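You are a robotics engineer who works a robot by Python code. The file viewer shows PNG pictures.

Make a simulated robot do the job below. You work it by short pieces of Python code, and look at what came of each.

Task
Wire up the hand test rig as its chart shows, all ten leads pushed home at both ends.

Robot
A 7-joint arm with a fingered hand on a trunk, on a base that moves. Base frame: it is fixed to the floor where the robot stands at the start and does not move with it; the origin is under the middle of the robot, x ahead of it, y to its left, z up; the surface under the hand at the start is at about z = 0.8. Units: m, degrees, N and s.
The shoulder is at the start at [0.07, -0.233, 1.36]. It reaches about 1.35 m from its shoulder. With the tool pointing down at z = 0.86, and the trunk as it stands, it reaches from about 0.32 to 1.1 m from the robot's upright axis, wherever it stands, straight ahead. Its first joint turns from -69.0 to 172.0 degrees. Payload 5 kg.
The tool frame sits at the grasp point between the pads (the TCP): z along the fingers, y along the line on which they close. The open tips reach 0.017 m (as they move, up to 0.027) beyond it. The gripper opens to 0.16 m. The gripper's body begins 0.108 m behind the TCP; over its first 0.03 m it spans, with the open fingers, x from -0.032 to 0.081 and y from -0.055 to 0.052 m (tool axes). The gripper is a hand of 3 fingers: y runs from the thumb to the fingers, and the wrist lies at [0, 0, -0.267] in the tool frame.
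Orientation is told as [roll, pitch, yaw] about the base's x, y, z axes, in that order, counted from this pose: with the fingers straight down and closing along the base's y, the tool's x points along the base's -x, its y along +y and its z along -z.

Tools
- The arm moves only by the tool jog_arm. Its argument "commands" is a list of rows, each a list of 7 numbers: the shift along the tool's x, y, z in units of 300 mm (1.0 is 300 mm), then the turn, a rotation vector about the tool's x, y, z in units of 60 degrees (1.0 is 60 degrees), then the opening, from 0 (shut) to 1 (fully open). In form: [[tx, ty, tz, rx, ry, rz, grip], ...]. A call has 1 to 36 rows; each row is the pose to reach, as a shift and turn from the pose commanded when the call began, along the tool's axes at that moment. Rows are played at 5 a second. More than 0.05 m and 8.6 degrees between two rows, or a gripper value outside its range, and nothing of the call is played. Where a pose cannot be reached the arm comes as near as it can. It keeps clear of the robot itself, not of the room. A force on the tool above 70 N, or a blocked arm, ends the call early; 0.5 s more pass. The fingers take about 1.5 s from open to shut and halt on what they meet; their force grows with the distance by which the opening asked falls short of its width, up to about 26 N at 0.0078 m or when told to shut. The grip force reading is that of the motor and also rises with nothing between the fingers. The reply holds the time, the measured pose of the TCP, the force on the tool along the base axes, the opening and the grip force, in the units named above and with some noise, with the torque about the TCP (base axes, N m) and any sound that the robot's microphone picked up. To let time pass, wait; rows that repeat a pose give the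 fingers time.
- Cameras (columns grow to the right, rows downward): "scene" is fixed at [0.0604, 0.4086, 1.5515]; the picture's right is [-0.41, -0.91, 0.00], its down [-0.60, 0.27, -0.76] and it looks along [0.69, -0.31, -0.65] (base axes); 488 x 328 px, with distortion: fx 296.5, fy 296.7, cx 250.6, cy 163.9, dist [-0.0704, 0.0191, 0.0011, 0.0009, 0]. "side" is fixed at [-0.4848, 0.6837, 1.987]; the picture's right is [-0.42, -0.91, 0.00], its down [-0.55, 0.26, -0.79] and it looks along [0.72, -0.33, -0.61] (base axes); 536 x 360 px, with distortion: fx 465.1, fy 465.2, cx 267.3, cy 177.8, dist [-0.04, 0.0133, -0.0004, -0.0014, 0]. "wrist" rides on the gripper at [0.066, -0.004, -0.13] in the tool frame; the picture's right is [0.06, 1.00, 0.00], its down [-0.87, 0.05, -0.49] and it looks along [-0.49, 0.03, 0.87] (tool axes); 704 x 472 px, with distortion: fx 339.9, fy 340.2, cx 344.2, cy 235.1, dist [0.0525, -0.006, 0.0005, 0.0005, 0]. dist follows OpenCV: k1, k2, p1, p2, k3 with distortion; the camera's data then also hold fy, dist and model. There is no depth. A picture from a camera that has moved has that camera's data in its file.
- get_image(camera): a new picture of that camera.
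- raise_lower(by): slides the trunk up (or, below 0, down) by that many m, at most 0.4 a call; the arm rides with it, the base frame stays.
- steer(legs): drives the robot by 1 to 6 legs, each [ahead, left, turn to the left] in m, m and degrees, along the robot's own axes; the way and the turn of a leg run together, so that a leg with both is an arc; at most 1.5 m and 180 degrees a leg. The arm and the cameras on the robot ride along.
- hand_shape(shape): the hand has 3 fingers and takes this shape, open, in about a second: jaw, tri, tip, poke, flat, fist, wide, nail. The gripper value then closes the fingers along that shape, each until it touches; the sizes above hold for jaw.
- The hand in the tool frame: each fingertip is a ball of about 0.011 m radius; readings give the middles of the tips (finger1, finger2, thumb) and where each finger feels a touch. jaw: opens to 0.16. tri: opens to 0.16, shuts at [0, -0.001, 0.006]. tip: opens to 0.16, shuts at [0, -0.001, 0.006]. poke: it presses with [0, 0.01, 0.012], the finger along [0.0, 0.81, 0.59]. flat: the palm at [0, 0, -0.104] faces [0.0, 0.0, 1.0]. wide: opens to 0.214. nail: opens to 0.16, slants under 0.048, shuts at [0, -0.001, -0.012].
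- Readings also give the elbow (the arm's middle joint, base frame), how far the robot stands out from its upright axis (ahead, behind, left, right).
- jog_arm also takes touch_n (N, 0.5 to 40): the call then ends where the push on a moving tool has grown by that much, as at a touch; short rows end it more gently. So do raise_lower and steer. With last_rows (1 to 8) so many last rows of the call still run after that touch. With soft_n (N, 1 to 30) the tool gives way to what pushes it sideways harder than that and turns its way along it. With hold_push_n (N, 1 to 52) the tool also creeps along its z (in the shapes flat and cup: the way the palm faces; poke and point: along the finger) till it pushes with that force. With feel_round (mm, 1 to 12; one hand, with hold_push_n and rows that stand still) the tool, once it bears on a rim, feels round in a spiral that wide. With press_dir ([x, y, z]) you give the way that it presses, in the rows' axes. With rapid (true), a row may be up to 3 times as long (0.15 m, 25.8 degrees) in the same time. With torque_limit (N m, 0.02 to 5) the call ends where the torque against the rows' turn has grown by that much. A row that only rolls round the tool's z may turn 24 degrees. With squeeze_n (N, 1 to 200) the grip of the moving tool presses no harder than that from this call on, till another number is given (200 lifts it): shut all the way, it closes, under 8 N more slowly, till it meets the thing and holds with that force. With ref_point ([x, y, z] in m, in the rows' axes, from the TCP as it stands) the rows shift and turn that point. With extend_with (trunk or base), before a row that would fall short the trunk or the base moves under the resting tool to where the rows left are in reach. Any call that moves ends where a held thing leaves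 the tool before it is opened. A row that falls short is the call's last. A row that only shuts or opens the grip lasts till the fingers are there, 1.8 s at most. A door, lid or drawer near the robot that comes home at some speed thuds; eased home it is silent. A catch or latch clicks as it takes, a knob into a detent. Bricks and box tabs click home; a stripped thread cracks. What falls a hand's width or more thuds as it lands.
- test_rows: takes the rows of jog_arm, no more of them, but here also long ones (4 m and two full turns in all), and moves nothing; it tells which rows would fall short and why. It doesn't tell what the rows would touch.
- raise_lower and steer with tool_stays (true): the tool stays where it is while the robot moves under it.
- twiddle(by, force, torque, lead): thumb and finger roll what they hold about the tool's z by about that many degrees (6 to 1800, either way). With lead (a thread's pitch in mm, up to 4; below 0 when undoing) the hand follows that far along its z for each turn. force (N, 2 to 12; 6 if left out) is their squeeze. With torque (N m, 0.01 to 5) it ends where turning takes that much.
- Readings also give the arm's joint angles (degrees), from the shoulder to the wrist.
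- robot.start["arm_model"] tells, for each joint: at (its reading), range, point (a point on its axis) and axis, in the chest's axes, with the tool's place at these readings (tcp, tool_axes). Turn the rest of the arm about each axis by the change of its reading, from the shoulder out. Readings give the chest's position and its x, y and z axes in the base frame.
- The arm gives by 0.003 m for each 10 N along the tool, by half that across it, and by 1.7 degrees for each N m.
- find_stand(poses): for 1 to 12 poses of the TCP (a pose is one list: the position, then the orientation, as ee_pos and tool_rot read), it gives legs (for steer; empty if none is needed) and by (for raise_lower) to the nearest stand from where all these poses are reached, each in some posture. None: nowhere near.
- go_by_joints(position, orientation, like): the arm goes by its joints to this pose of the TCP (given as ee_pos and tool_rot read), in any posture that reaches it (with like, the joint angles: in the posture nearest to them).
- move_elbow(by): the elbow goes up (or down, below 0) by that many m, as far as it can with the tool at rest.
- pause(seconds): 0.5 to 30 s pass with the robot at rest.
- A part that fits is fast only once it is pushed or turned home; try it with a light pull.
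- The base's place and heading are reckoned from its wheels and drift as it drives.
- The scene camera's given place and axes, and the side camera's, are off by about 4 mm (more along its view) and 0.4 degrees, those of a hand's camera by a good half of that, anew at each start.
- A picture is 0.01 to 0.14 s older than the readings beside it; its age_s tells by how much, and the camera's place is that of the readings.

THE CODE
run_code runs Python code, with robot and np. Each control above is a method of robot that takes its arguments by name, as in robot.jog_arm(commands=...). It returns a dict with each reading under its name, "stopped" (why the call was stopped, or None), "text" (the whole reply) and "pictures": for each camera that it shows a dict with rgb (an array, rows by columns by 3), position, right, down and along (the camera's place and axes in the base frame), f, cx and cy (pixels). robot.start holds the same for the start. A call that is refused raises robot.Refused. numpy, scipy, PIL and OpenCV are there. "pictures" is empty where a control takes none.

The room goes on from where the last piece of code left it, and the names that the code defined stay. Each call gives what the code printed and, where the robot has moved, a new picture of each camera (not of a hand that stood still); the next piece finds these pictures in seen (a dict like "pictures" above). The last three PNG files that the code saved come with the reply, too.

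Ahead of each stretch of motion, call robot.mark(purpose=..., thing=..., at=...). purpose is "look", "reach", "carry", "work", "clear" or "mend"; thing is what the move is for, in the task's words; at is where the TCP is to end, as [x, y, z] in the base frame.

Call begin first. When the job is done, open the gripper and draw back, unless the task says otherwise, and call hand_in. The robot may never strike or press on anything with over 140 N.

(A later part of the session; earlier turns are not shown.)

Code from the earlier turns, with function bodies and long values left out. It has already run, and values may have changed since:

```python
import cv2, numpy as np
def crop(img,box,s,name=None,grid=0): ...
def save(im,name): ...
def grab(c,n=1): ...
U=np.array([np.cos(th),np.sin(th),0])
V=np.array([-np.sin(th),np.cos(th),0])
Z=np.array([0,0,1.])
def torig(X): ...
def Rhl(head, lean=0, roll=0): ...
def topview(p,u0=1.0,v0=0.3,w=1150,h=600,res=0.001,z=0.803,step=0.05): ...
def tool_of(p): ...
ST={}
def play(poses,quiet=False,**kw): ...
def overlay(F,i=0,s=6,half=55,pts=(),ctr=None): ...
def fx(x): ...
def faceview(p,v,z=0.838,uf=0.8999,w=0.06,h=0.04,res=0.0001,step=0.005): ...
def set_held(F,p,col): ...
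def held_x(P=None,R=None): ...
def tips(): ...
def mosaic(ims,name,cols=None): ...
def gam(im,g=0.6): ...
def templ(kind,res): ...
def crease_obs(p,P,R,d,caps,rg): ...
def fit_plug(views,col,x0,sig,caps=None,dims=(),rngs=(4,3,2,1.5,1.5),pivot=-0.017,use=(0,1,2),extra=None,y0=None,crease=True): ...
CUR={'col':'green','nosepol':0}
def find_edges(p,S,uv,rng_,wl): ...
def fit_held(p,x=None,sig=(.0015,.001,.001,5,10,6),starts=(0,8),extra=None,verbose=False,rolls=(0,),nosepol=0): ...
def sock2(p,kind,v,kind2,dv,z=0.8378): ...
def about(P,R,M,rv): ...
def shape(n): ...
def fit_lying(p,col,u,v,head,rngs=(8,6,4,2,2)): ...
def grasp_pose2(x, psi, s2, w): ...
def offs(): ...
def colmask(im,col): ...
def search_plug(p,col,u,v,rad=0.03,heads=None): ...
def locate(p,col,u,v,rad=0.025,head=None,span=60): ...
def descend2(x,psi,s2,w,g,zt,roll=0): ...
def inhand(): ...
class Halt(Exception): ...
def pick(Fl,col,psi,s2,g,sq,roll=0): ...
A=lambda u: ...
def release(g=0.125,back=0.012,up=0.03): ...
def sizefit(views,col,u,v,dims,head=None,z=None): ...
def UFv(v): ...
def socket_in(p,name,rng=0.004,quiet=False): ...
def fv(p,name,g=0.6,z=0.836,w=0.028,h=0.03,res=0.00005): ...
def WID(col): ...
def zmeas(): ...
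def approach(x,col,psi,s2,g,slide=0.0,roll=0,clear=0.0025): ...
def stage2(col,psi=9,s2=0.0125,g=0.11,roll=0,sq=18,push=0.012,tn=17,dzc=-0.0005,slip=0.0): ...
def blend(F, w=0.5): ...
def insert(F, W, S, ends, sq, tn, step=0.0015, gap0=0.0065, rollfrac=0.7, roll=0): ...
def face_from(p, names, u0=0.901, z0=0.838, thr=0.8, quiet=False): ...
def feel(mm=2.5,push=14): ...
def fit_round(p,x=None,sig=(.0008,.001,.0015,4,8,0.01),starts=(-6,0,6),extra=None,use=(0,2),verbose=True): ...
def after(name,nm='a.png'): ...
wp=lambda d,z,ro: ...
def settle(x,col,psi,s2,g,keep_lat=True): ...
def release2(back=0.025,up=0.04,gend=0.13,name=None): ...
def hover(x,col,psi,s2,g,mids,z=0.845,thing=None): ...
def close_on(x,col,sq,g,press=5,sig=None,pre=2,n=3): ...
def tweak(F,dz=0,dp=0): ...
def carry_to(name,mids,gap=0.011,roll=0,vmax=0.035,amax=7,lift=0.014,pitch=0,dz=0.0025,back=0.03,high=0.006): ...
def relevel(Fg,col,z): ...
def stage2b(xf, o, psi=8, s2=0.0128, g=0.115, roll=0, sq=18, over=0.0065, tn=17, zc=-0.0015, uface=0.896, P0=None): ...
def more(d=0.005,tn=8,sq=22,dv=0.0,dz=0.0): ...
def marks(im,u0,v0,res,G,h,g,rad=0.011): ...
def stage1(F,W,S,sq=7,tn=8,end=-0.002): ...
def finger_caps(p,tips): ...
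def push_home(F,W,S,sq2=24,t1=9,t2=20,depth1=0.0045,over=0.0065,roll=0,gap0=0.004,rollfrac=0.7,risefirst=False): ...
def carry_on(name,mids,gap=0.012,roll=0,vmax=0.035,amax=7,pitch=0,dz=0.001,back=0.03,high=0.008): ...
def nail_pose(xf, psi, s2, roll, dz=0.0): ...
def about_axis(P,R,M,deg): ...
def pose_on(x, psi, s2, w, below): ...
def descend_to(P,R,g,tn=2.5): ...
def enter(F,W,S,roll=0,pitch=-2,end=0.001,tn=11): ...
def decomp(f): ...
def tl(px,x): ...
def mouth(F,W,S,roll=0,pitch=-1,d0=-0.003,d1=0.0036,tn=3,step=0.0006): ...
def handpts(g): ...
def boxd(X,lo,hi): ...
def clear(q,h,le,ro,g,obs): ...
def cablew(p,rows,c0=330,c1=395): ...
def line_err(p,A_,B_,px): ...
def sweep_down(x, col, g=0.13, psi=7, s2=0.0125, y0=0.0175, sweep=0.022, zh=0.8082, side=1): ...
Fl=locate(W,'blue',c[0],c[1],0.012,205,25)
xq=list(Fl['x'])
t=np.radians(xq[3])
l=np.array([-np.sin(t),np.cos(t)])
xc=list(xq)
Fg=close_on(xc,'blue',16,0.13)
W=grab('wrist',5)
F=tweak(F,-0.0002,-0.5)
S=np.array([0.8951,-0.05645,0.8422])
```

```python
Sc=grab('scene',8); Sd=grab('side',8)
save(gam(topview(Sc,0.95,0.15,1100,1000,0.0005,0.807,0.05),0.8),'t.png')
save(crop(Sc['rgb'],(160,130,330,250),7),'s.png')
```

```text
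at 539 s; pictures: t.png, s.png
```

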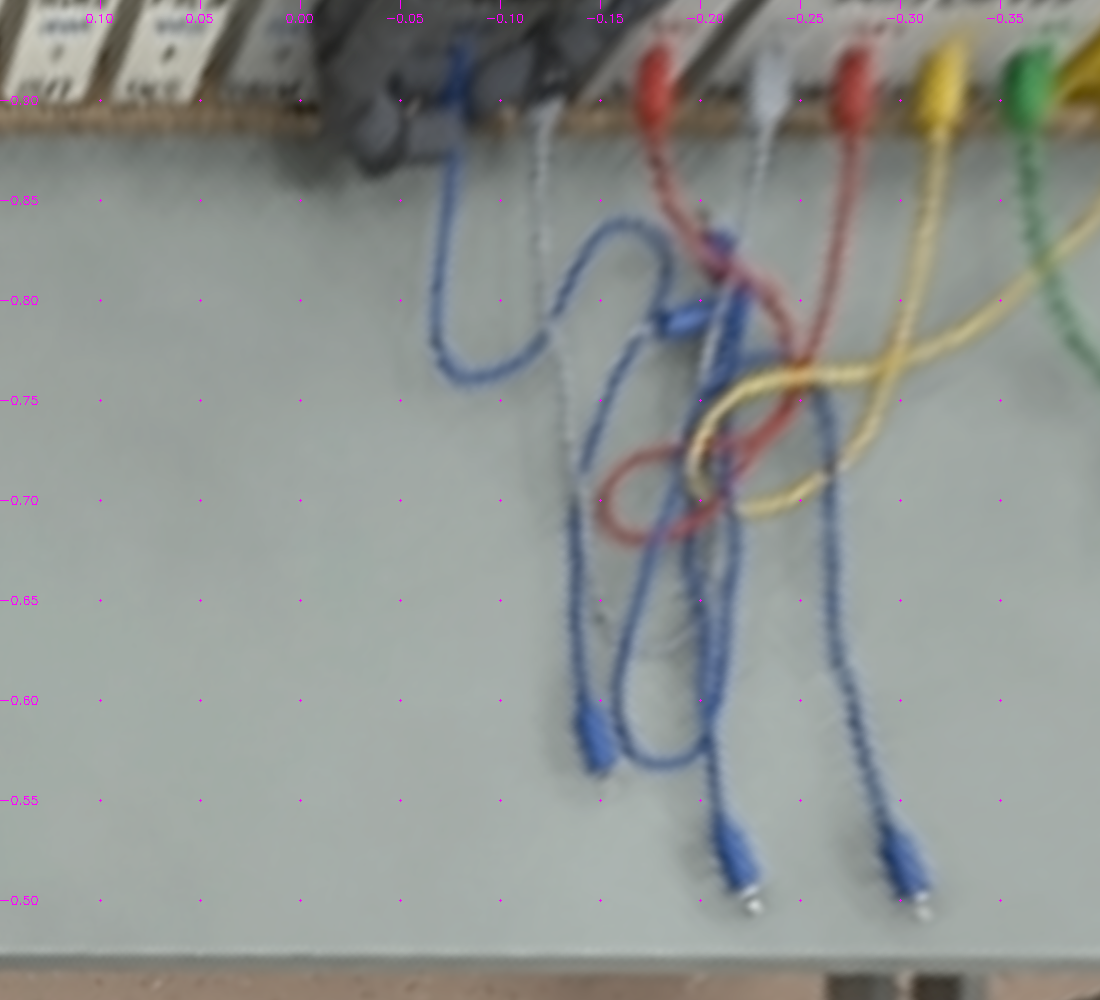

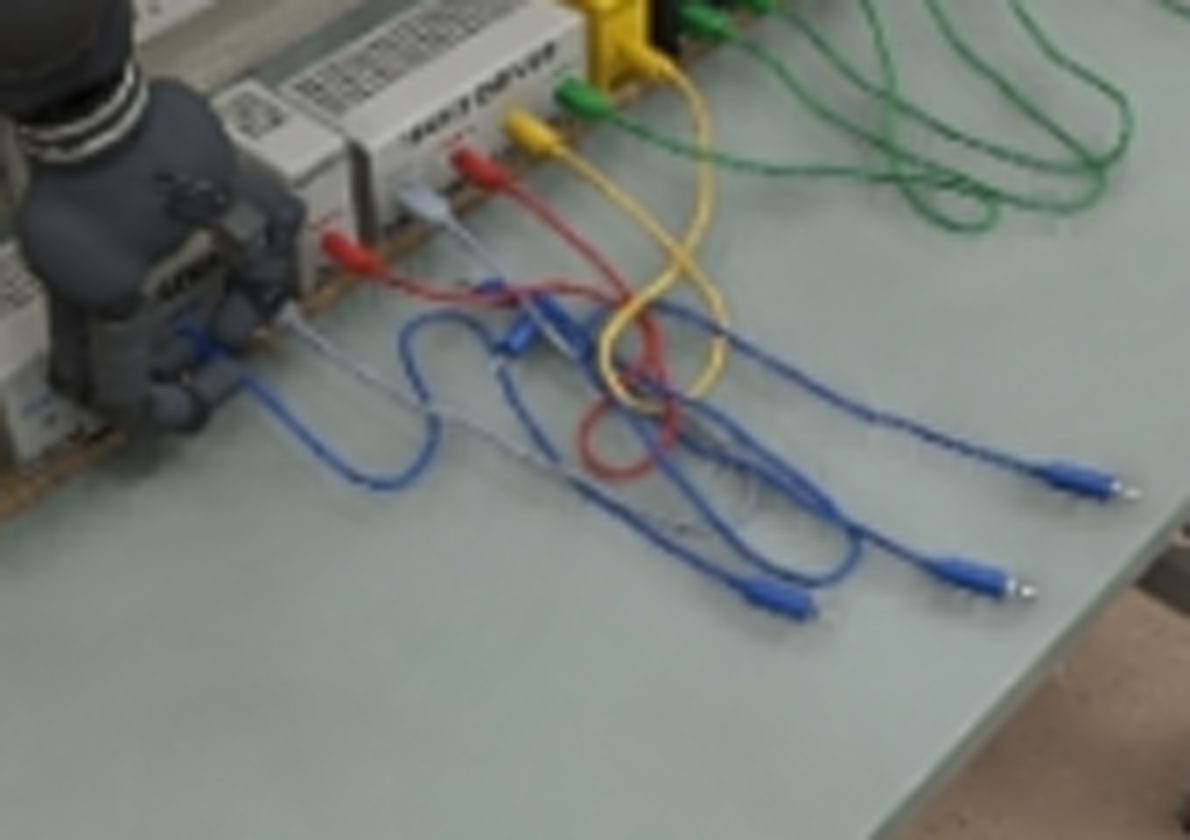

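```python
print(np.round(search_plug(Sc,'blue',0.566,-0.15,0.015),3))
release2(name='index',gend=0.13)
xB=[0.567,-0.151,0.807,192,0,0]
W=hover(xB,'blue',7,0.0125,0.13,[[0.78,-0.07,0.885,40,0,-6,0.13],[0.62,-0.13,0.885,170,0,0,0.13]],thing='blue lead plug (index pad)')
Fl=locate(W,'blue',xB[0],xB[1],0.012,192,25)
save(overlay(Fl),'o.png')
save(gam(topview(W,0.68,-0.06,900,800,0.00025,0.805,0.02),0.8),'t.png')
```

```text
[ 1.033e+00  5.660e-01 -1.520e-01 -1.620e+02]
cam [ 0.846  -0.0573  0.8742] ee [ 0.8459 -0.0575  0.8734] cmd [ 0.8455 -0.0564  0.8748] hlr [5.5, -1.7, -13.9] | 
   t=540.9 F(rig)=[ 0.7 -0.2 -0.3] gap=0.0201 grip=0.0 
cam [ 0.5917 -0.1459  0.8454] ee [ 0.5938 -0.1456  0.8452] cmd [ 0.5919 -0.1449  0.8456] hlr [-161.3, -0.0, 0.0] | 
   t=546.5 F(rig)=[0.7 0.3 0.2] gap=0.0201 grip=0.1 
search [ 1.304e+00  5.670e-01 -1.540e-01  1.970e+02]
lying [0.5681, -0.1537, 0.8063, 196.6, -0.5, 0.0] score 0.72 n 127
at 547 s; pictures: scene, wrist, side, o.png, t.png
```

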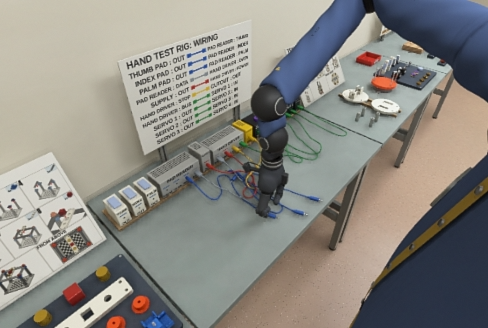

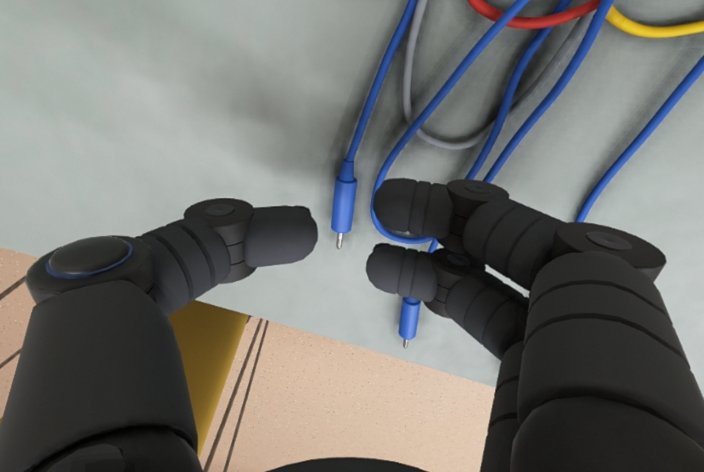

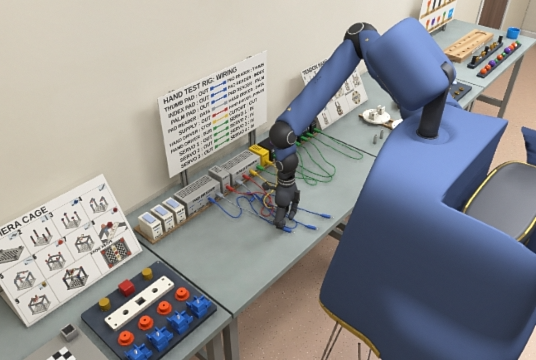

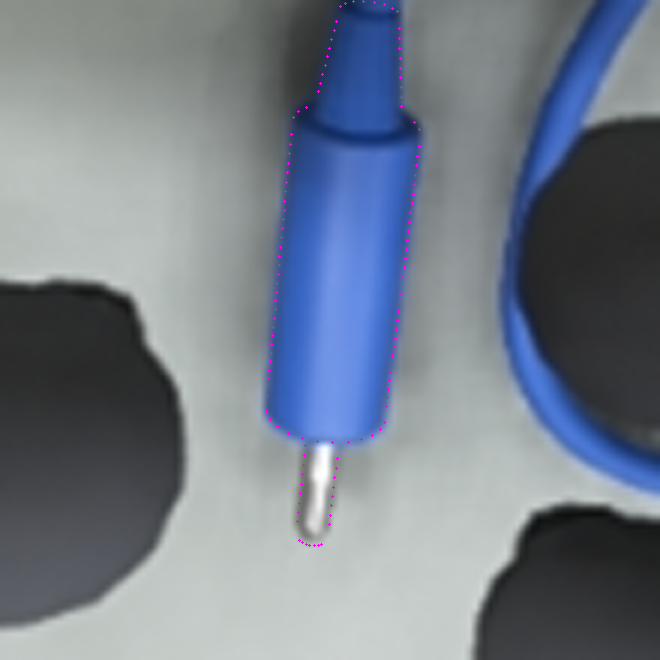

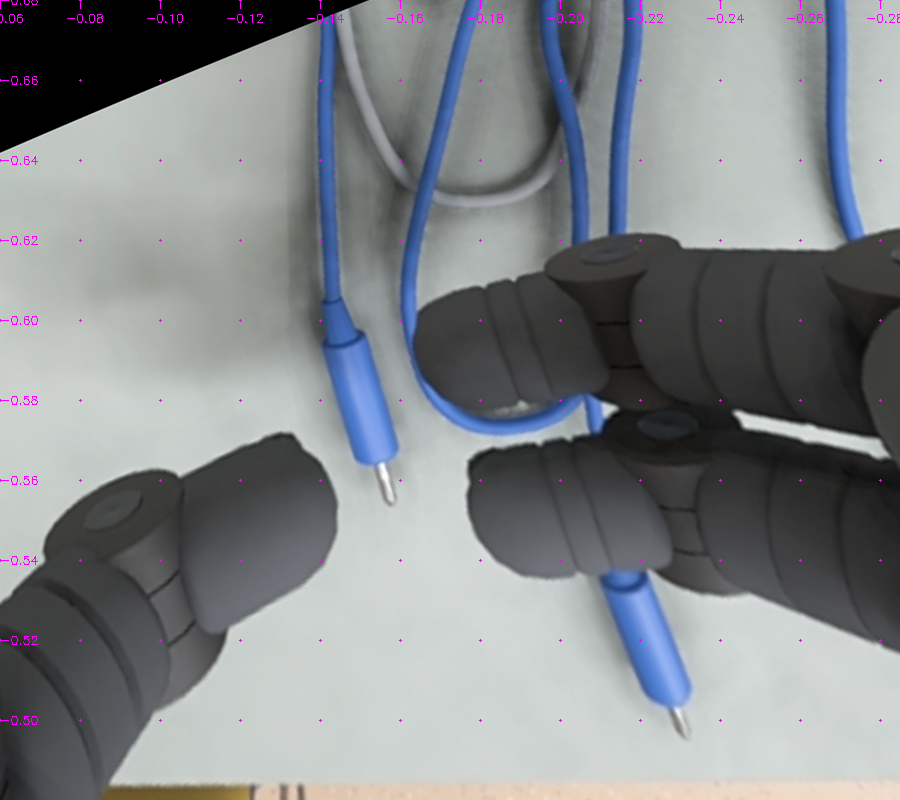

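```python
xB=list(Fl['x']); xB[4]=0
r=sweep_down(xB,'blue',sweep=0.026,zh=0.8080,s2=0.0115)
W=grab('wrist',4)
t=np.radians(xB[3]); l=np.array([-np.sin(t),np.cos(t)]); c=np.array(xB[:2])-0.023*l
Fl=locate(W,'blue',c[0],c[1],0.012,xB[3]-3,25); set_held(Fl,W,'blue'); print(inhand())
save(overlay(Fl),'o.png')
```

```text
cam [ 0.5849 -0.1161  0.8012] ee [ 0.5851 -0.1156  0.8002] cmd [ 0.583  -0.1154  0.802 ] hlr [-156.8, -0.0, 0.0] | 
   t=549.4 F(rig)=[ 0.2 -0.4  0.3] gap=0.0201 grip=0.1 
search [ 1.13700e+00  5.64000e-01 -1.15000e-01  1.78592e+02]
lying [0.5699, -0.1147, 0.8062, 175.6, -1.1, 0.0] score 0.59 n 140
[[-38.0, 11.7, 7.0], [-11.4, 25.6, 7.5], [-5.1, -19.3, 8.0]]
at 550 s; pictures: scene, wrist, side, o.png
```

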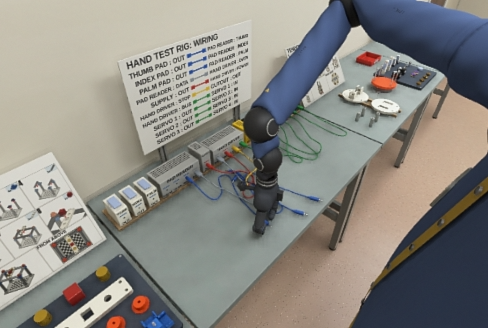

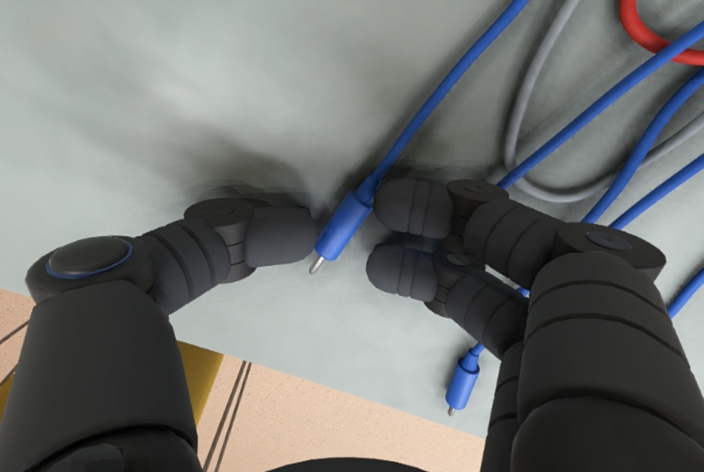

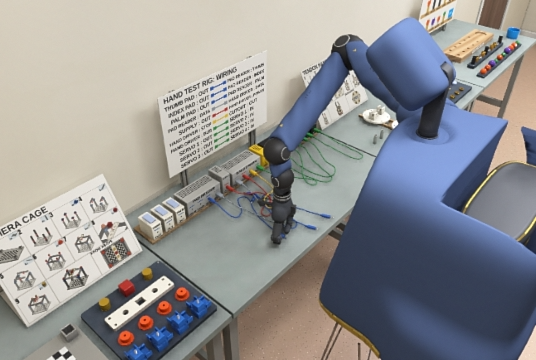

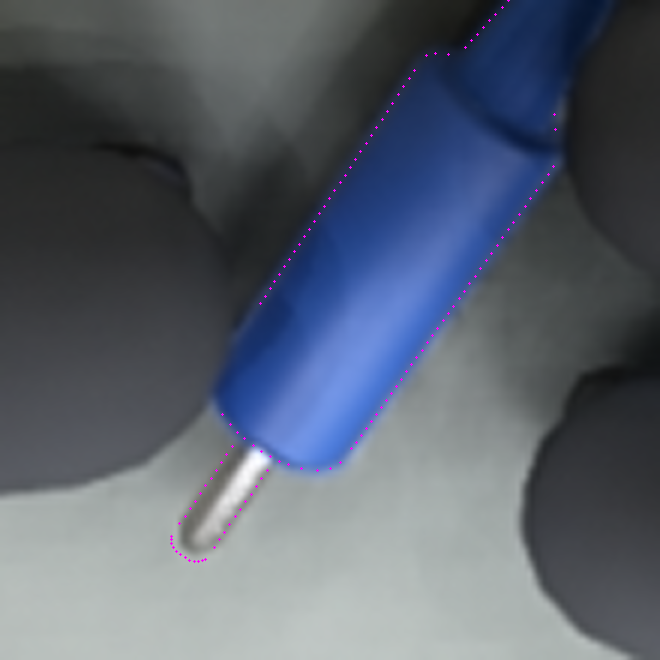

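```python
xq=list(Fl['x']); xq[4]=0
settle(xq,'blue',7,0.0115,0.13,keep_lat=False)
W=grab('wrist',3)
Fl=fit_lying(W,'blue',xq[0],xq[1],xq[3]); set_held(Fl,W,'blue'); ih=inhand(); print(ih)
if -14.5<ih[1][0]<-10.5 and abs(Fl['x'][3]-xq[3])<8:
    xq=list(Fl['x']); xq[4]=0
    Fg=close_on(xq,'blue',16,0.13)
    print(tips()); save(overlay(Fg),'o.png')
```

```text
cam [ 0.5947 -0.1148  0.7987] ee [ 0.5944 -0.1154  0.7972] cmd [ 0.5947 -0.1148  0.7987] hlr [-177.5, -0.1, 0.0] | stopped in row 6: the force on the tool changed by as much as was aske
   t=551.4 F(rig)=[0.2 0.2 1.2] gap=0.0202 grip=0.0 > touch: [[0.0166, 0.0203, -0.0013], -, [0.0005, -0.0213, -0.0023]]
lying [0.5702, -0.1146, 0.8062, 175.2, -0.9, -0.0] score 0.76 n 155
[[-42.1, 16.8, 4.6], [-12.3, 20.5, 5.0], [-21.9, -23.7, 5.2]]
cam [ 0.5932 -0.1159  0.7971] ee [ 0.5947 -0.116   0.7982] cmd [ 0.5933 -0.1161  0.7972] hlr [-177.4, -0.0, 0.1] | 
   t=552.9 F(rig)=[ 0.2 -1.4  5.3] gap=0.0062 grip=16.3 > mean force: [0.28, -0.11, 4.41] > touch: [[0.0158, 0.0093, -0.0051], [-0.015, 0.0093, -0.0048], [-0.001, -0.0084, -0.0085]]
grasped [0.5697, -0.1144, 0.8056, 177.1, -2.7, -0.0] score 0.60 [[-39.5, 10.7, 2.6], [-10.1, 14.4, 3.3], [-22.6, -14.7, 4.7]]
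[[0.0148, 0.012, -0.0129], [-0.0149, 0.0129, -0.0123], [0.0003, -0.0149, -0.0143]]
at 554 s; pictures: scene, wrist, side, o.png
```

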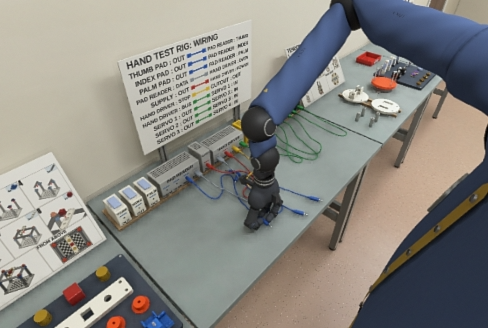

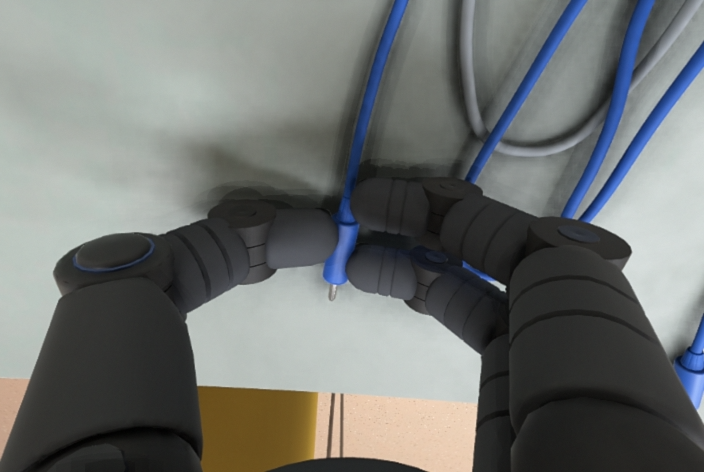

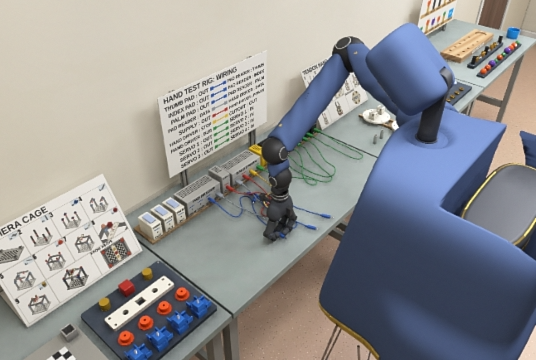

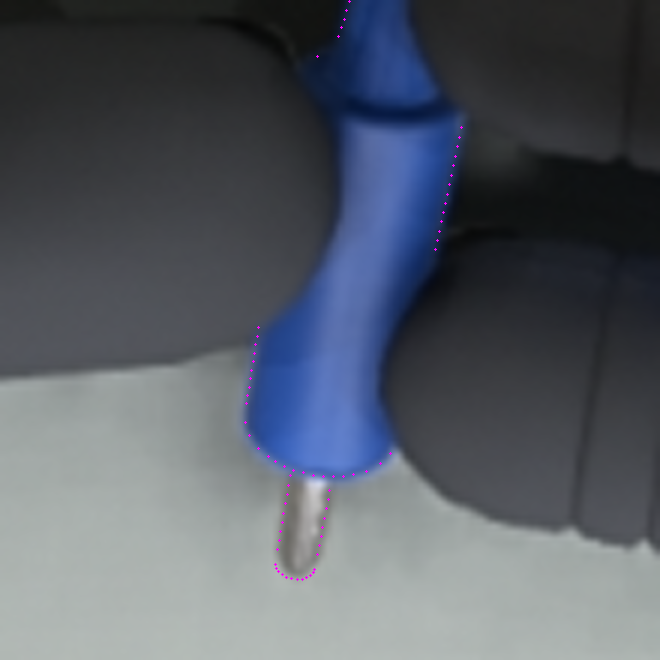

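```python
r=carry_to('indexpad',[[0.61,-0.05,0.85,160,0,0,0],[0.67,0.07,0.87,90,0,0,0],[0.765,0.13,0.865,25,0,0,0]],gap=0.009,roll=0,dz=0.0,high=0.010,back=0.035)
W=grab('wrist',5)
print('rigid',fx(held_x(*tool_of(W))))
F=fit_round(W,use=(0,1,2))
S,c=socket_in(W,'indexpad')
print(tips())
mosaic([gam(overlay(F),0.7),fv(W,'indexpad',w=0.04,h=0.033,z=0.84)],'o.png',2)
save(gam(faceview(W,0.135,z=0.845,uf=UFv(0.135),w=0.2,h=0.08,res=0.0002,step=0.02),0.7),'f.png')
```

```text
cam [0.8485 0.1337 0.8322] ee [0.849  0.135  0.8307] cmd [0.849  0.1352 0.8324] hlr [5.4, 2.6, -0.3] | 
   t=560.7 F(rig)=[-0.1  0.4  0.5] gap=0.0038 grip=15.7 > touch: [[0.0128, 0.0032, -0.0055], [-0.0145, 0.0041, -0.0086], [-0.003, -0.0049, -0.0069]]
rigid [0.8714, 0.1337, 0.842, -0.1, 0.1, -0.1]
    [0.8711, 0.1337, 0.8424, 0.3, 2.8, -0.1] 0.75 87
    [0.8711, 0.1337, 0.8424, 0.3, 2.8, -0.1] 0.75 87
    [0.8711, 0.1337, 0.8424, 0.3, 2.8, -0.1] 0.75 87
fit [0.8711, 0.1337, 0.8424, 0.3, 2.8, -0.1] score 0.75 n 87 W 11.2 tip [0.8849 0.1338 0.8431]
socket indexpad [0.8944 0.134  0.8421] in plane [0.8949 0.134  0.8416] match 0.93
[[0.0148, 0.0111, -0.0124], [-0.0149, 0.0129, -0.0123], [0.0004, -0.0143, -0.0146]]
at 562 s; pictures: scene, wrist, side, o.png, f.png
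```

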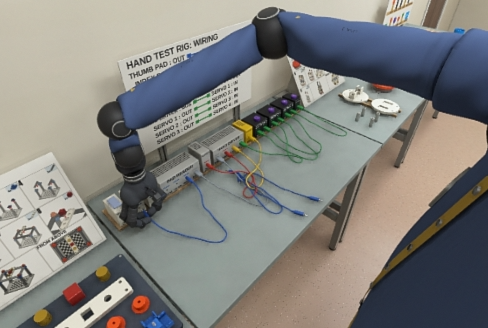

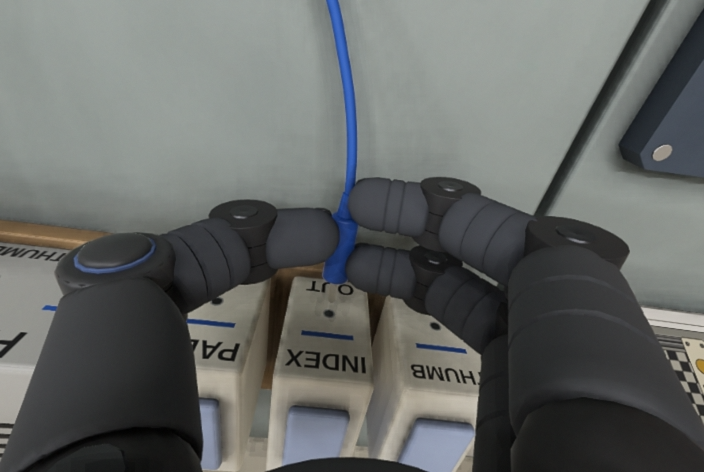

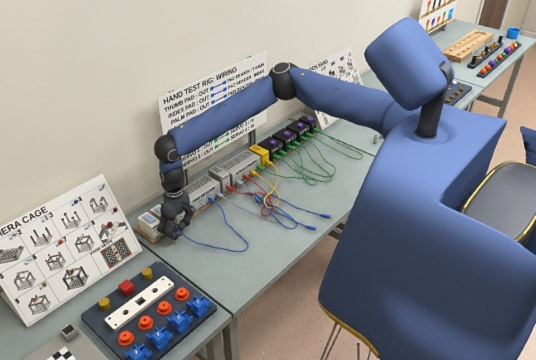

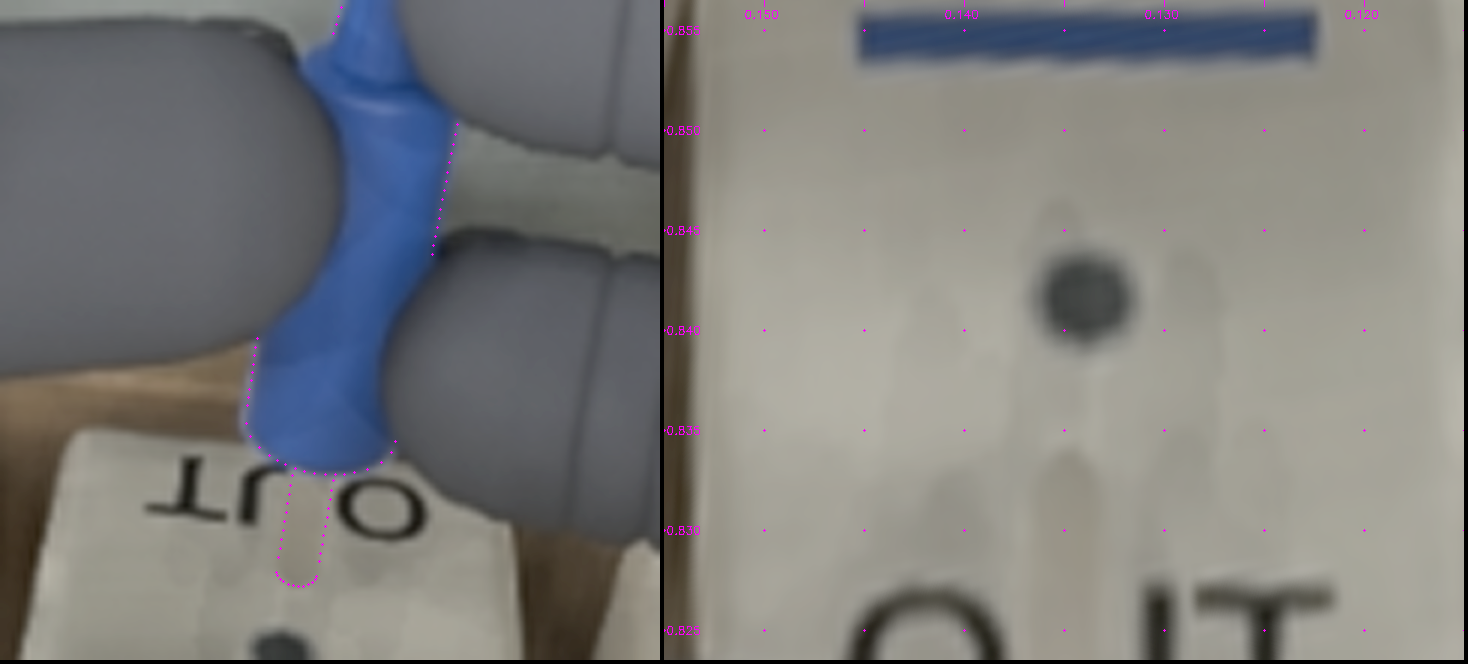

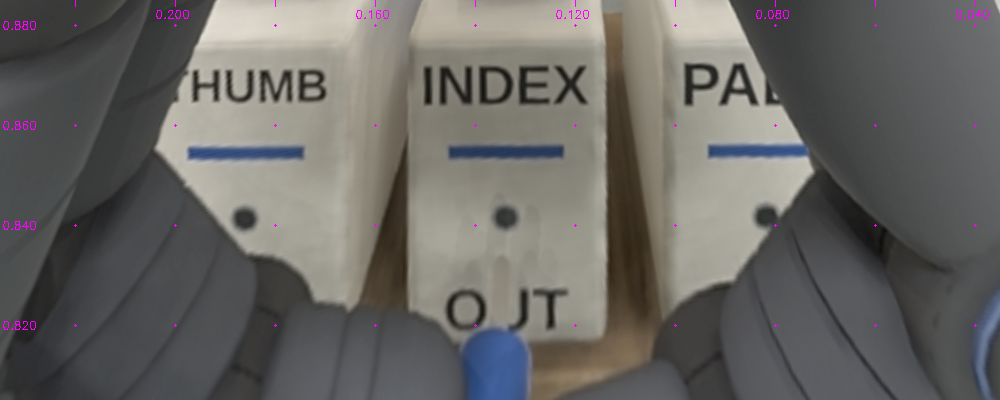

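```python
F=tweak(F,-0.0001,-0.4)
S=np.array([0.8947,0.1340,0.8419])
r=push_home(F,W,S,roll=0,t1=6,over=0.007)
print(ST['snap'])
Wn=after('indexpad'); print(tips())
Sc=grab('scene',8)
save(gam(topview(Sc,0.95,0.2,1100,1000,0.0005,0.807,0.05),0.8),'t.png')
```

```text
cam [0.8604 0.1365 0.8306] ee [0.8628 0.1359 0.8307] cmd [0.8619 0.1356 0.8329] hlr [4.9, 0.1, 0.4] | 
   t=563.5 F(rig)=[ 0.3 -0.7 -1.5] gap=0.0036 grip=16.5 > touch: [[0.0107, 0.0043, -0.0049], [-0.0141, 0.0037, -0.0079], [-0.0027, -0.0054, -0.007]]
left to go 10.3 mm
cam [0.8696 0.1364 0.8332] ee [0.8709 0.137  0.8328] cmd [0.8696 0.1364 0.8332] hlr [4.9, 0.3, 0.3] | stopped in row 11: the force on the tool changed by as much as was ask
   t=566.1 F(rig)=[-2.3 -1.6  2.2] gap=0.0015 grip=23.9 > touch: [[0.0121, 0.0035, -0.0035], [-0.0128, 0.0031, -0.006], [-0.0031, -0.0066, -0.0062]]
left to go 1.6 mm
False
[[0.0145, 0.0109, -0.0123], [-0.0154, 0.0107, -0.0123], [0.0001, -0.0143, -0.0132]]
at 566 s; pictures: scene, wrist, side, a.png, t.png
```

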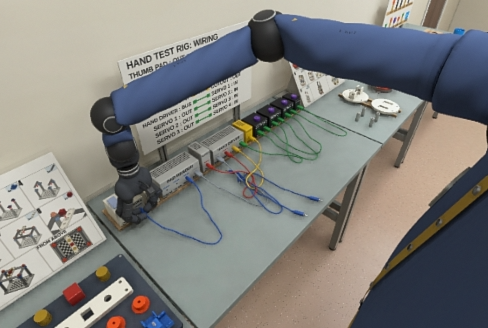

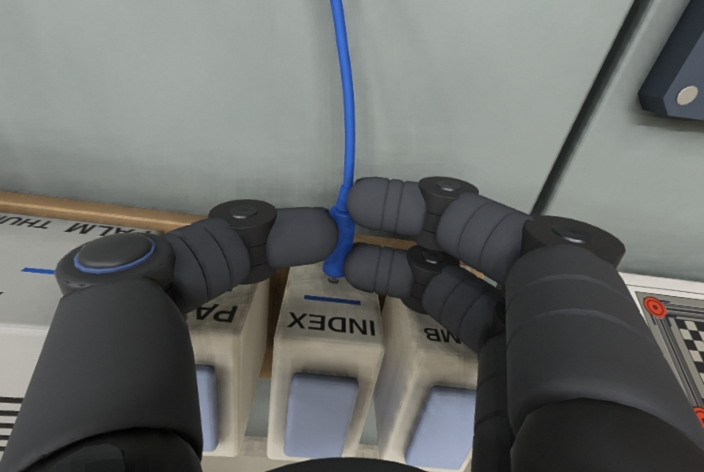

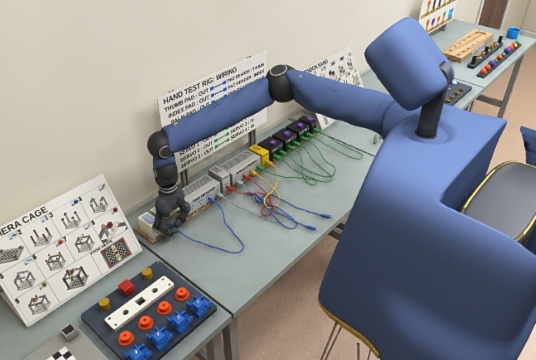

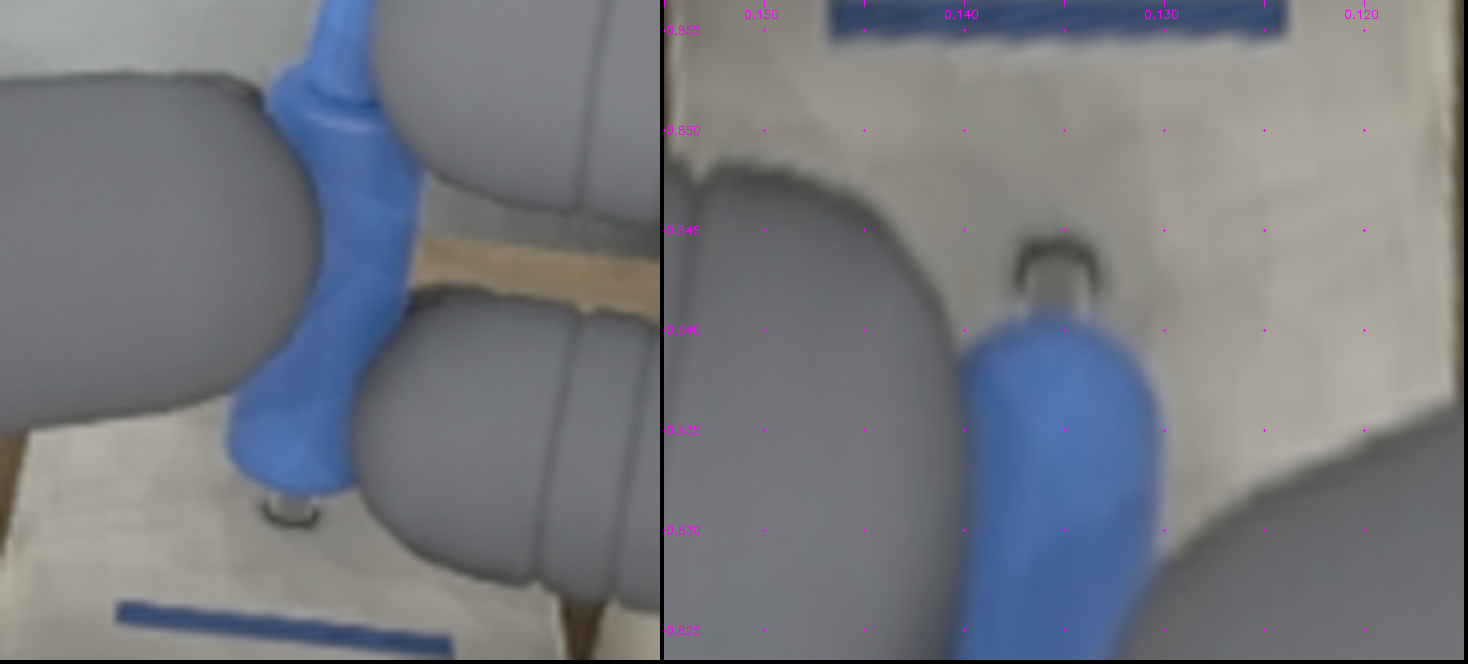

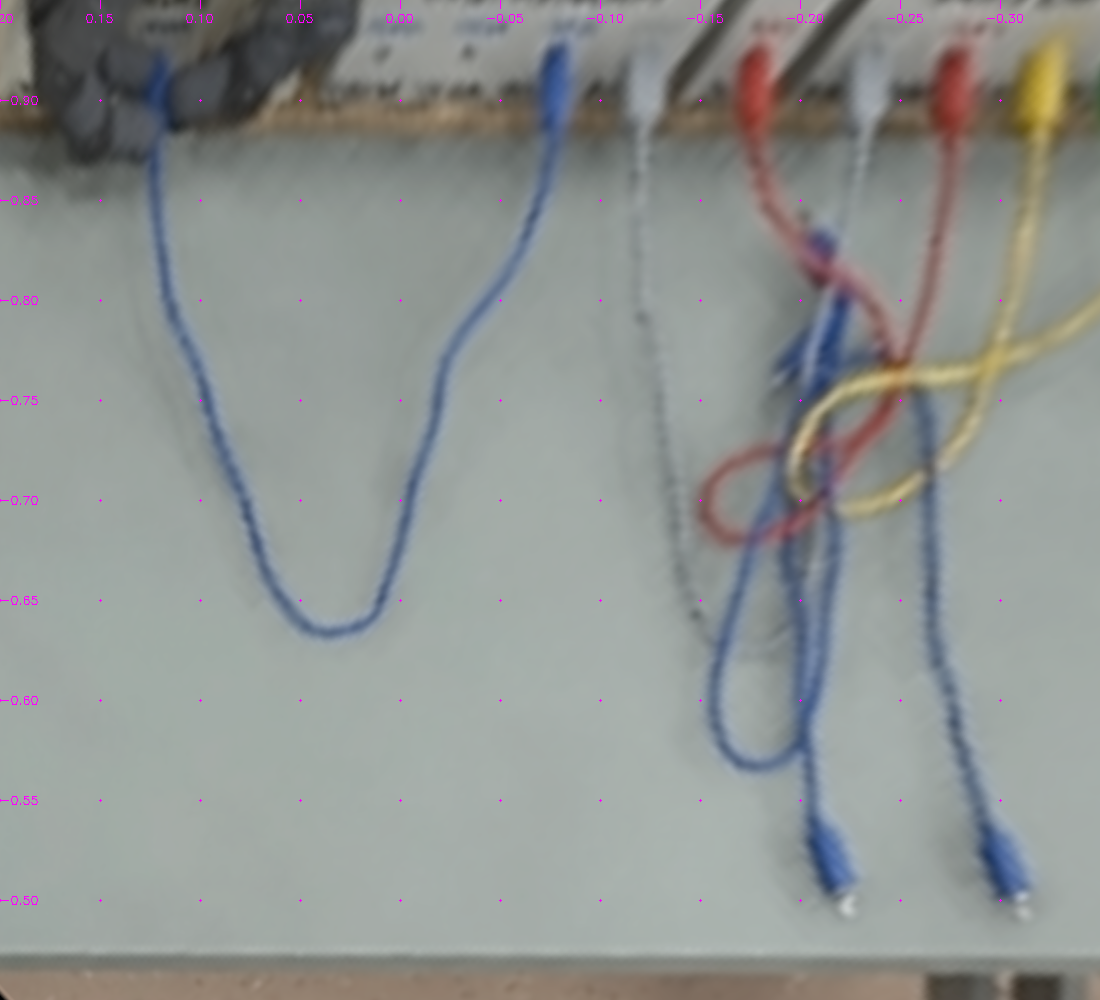

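```python
robot.mark(purpose='mend',thing='regrip the blue plug in the index pad socket',at=[float(a) for a in ST['P']-0.004*U])
P0=ST['P'].copy(); Rr=ST['R'].copy()
r=play([(P0,Rr,0.06),(P0,Rr,0.095),(P0-0.004*U-0.0005*V,Rhl(6,0,0),0.095),(P0-0.004*U-0.0005*V,Rhl(6,0,0),0.095)])
W=grab('wrist',6)
CUR['col']='blue'
Sx,c=socket_in(W,'indexpad')
Fq=fit_plug([W],'blue',[0.892,0.1345,0.8421,0,0,0],[0.003,0.001,0.0004,4,3,0.01],caps=[finger_caps(W,tips())],rngs=(5,4,3,2,2),pivot=0.005,use=(0,2))
print(fx(Fq['x']),round(Fq['score'],2),Fq['n']); set_held(Fq,W,'blue'); print(inhand(),tips())
mosaic([gam(overlay(Fq),0.7),fv(W,'indexpad',w=0.04,h=0.033,z=0.84)],'o.png',2)
```

```text
cam [0.8656 0.1347 0.832 ] ee [0.8671 0.1359 0.8317] cmd [0.8656 0.1359 0.8332] hlr [6.0, -0.2, 0.0] | 
   t=567.9 F(rig)=[-0.2  0.5  0.4] gap=0.0136 grip=0.1 
socket indexpad [0.895  0.1341 0.8423] in plane [0.8949 0.1341 0.8425] match 0.75
[0.8898, 0.134, 0.8416, 0.3, 0.1, -0.0] 0.84 125
[[-41.1, 16.8, 2.6], [-11.0, 20.0, 1.8], [-21.8, -19.0, 3.3]] [[0.0152, 0.0175, -0.0121], [-0.015, 0.0177, -0.0114], [-0.0004, -0.02, -0.0129]]
at 568 s; pictures: scene, wrist, side, o.png
```

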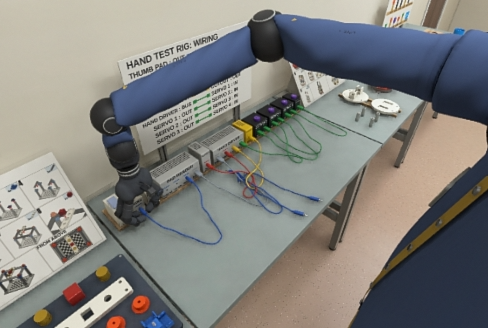

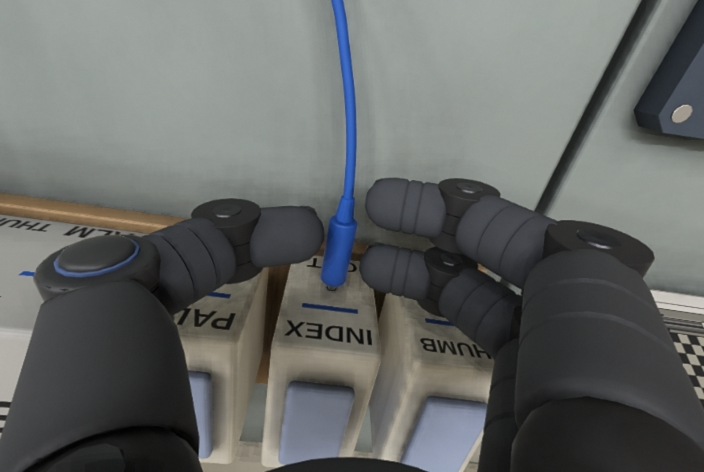

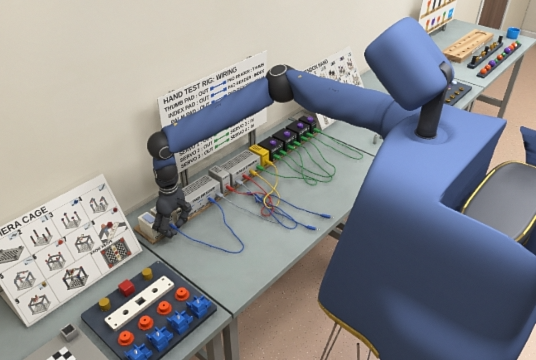

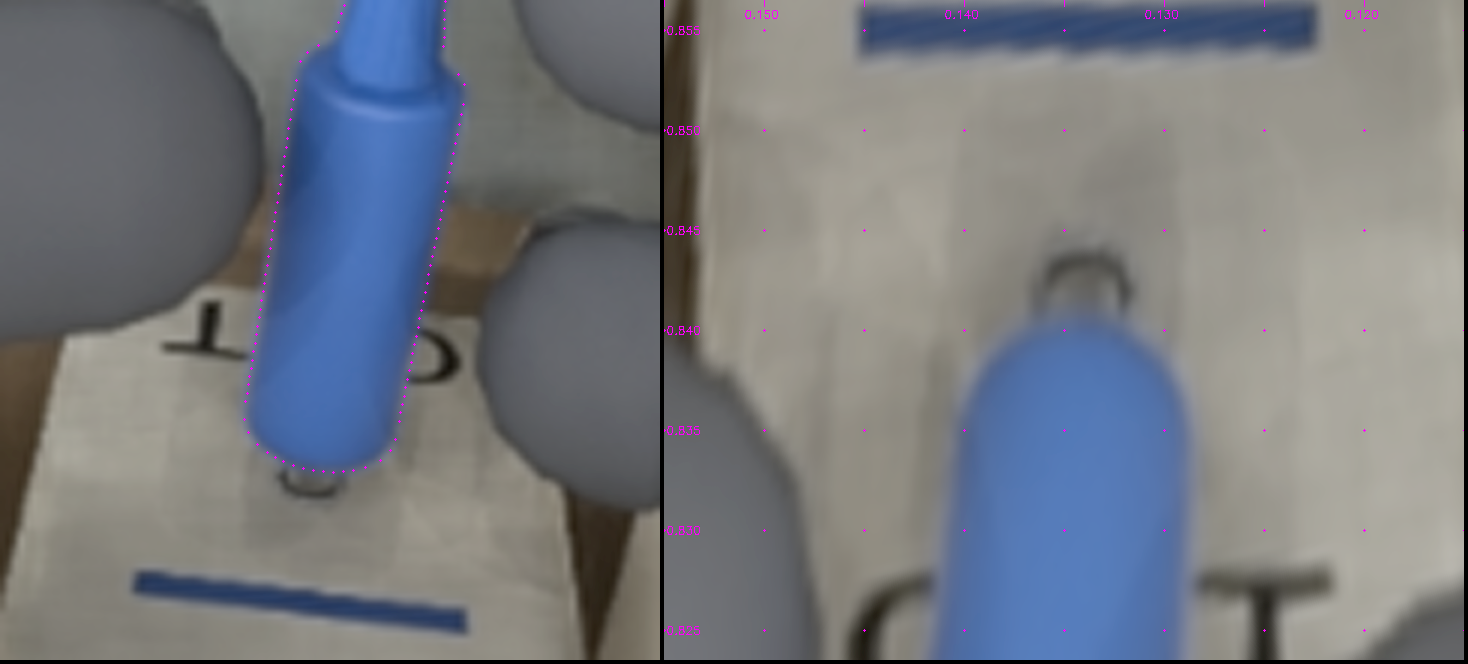

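```python
P1=ST['P']-0.0017*U-0.0005*Z+0.0*V; Rr=ST['R'].copy()
r=play([(P1,Rr,0.095)]+[(P1,Rr,0.0)]*5,squeeze_n=22)
print(tips())
import re
def meanF(r):
    m=re.search(r'mean force: \[([^\]]*)\]',r['text']); return torig(np.array([float(a) for a in m.group(1).split(',')])) if m else torig(r['ft_force'])
print(meanF(r))
```

```text
cam [0.8633 0.1348 0.8319] ee [0.8645 0.1352 0.8318] cmd [0.8639 0.1359 0.8327] hlr [6.0, -0.3, 0.0] | 
   t=569.8 F(rig)=[-0.5  0.8  1.3] gap=0.0023 grip=5.3 > mean force: [-0.6, -0.41, 0.27] > touch: [[0.012, 0.0013, -0.008], [-0.0154, 0.003, -0.0095], [-0.0009, -0.007, -0.0086]]
[[0.0143, 0.0099, -0.0112], [-0.0149, 0.0116, -0.0124], [-0.0001, -0.0166, -0.0134]]
[-0.71396074 -0.1354993   0.27      ]
at 570 s; pictures: scene, wrist, side
```

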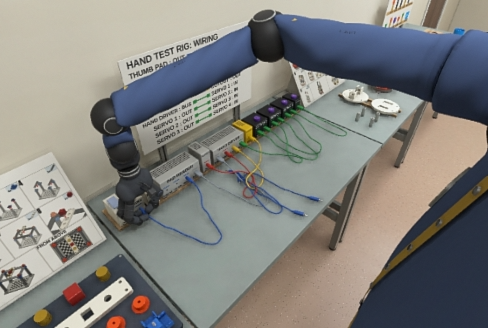

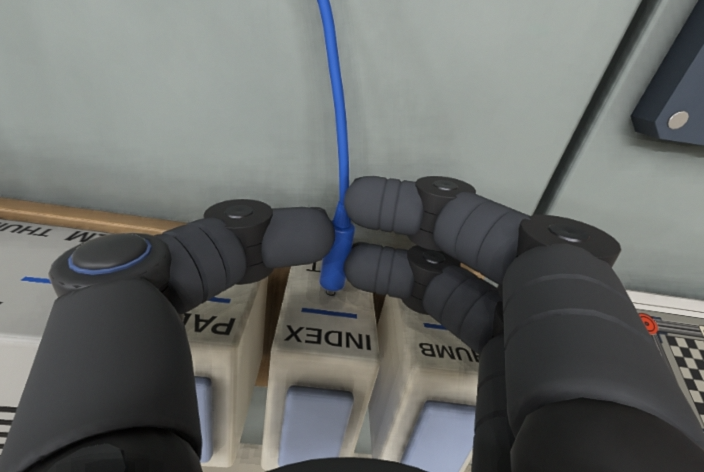

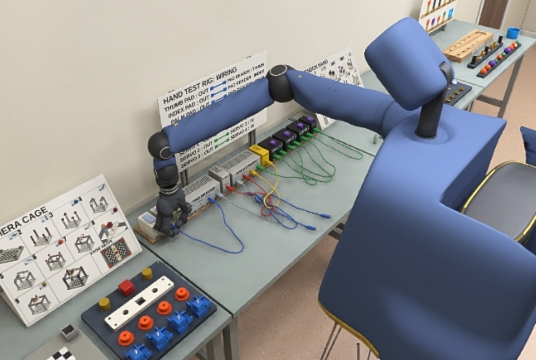

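```python
robot.mark(purpose='work',thing='push the blue plug home',at=[float(a) for a in ST['P']+0.006*U])
P0=ST['P']-0.0008*V; Rr=ST['R'].copy()
r=play([(P0,Rr,0.0)]+[(P0+u*U,Rr,0.0) for u in np.arange(0.001,0.0121,0.001)],touch_n=20,squeeze_n=21)
ST['snap']='snap' in r['text']; print(ST['snap'])
Wn=after('indexpad'); print(tips())
```

```text
cam [0.8706 0.135  0.8331] ee [0.8724 0.1365 0.8326] cmd [0.8759 0.1351 0.8327] hlr [6.0, -0.4, -0.0] | 
   t=572.7 F(rig)=[-13.3  -0.9   3.8] gap=0.0026 grip=15.6 > touch: [[0.0119, 0.0034, -0.0042], [-0.0134, 0.0026, -0.0068], [-0.0034, -0.0072, -0.0057]]
False
[[0.0143, 0.0106, -0.0121], [-0.0149, 0.0116, -0.0124], [-0.0005, -0.0143, -0.0131]]
at 573 s; pictures: scene, wrist, side, a.png
```

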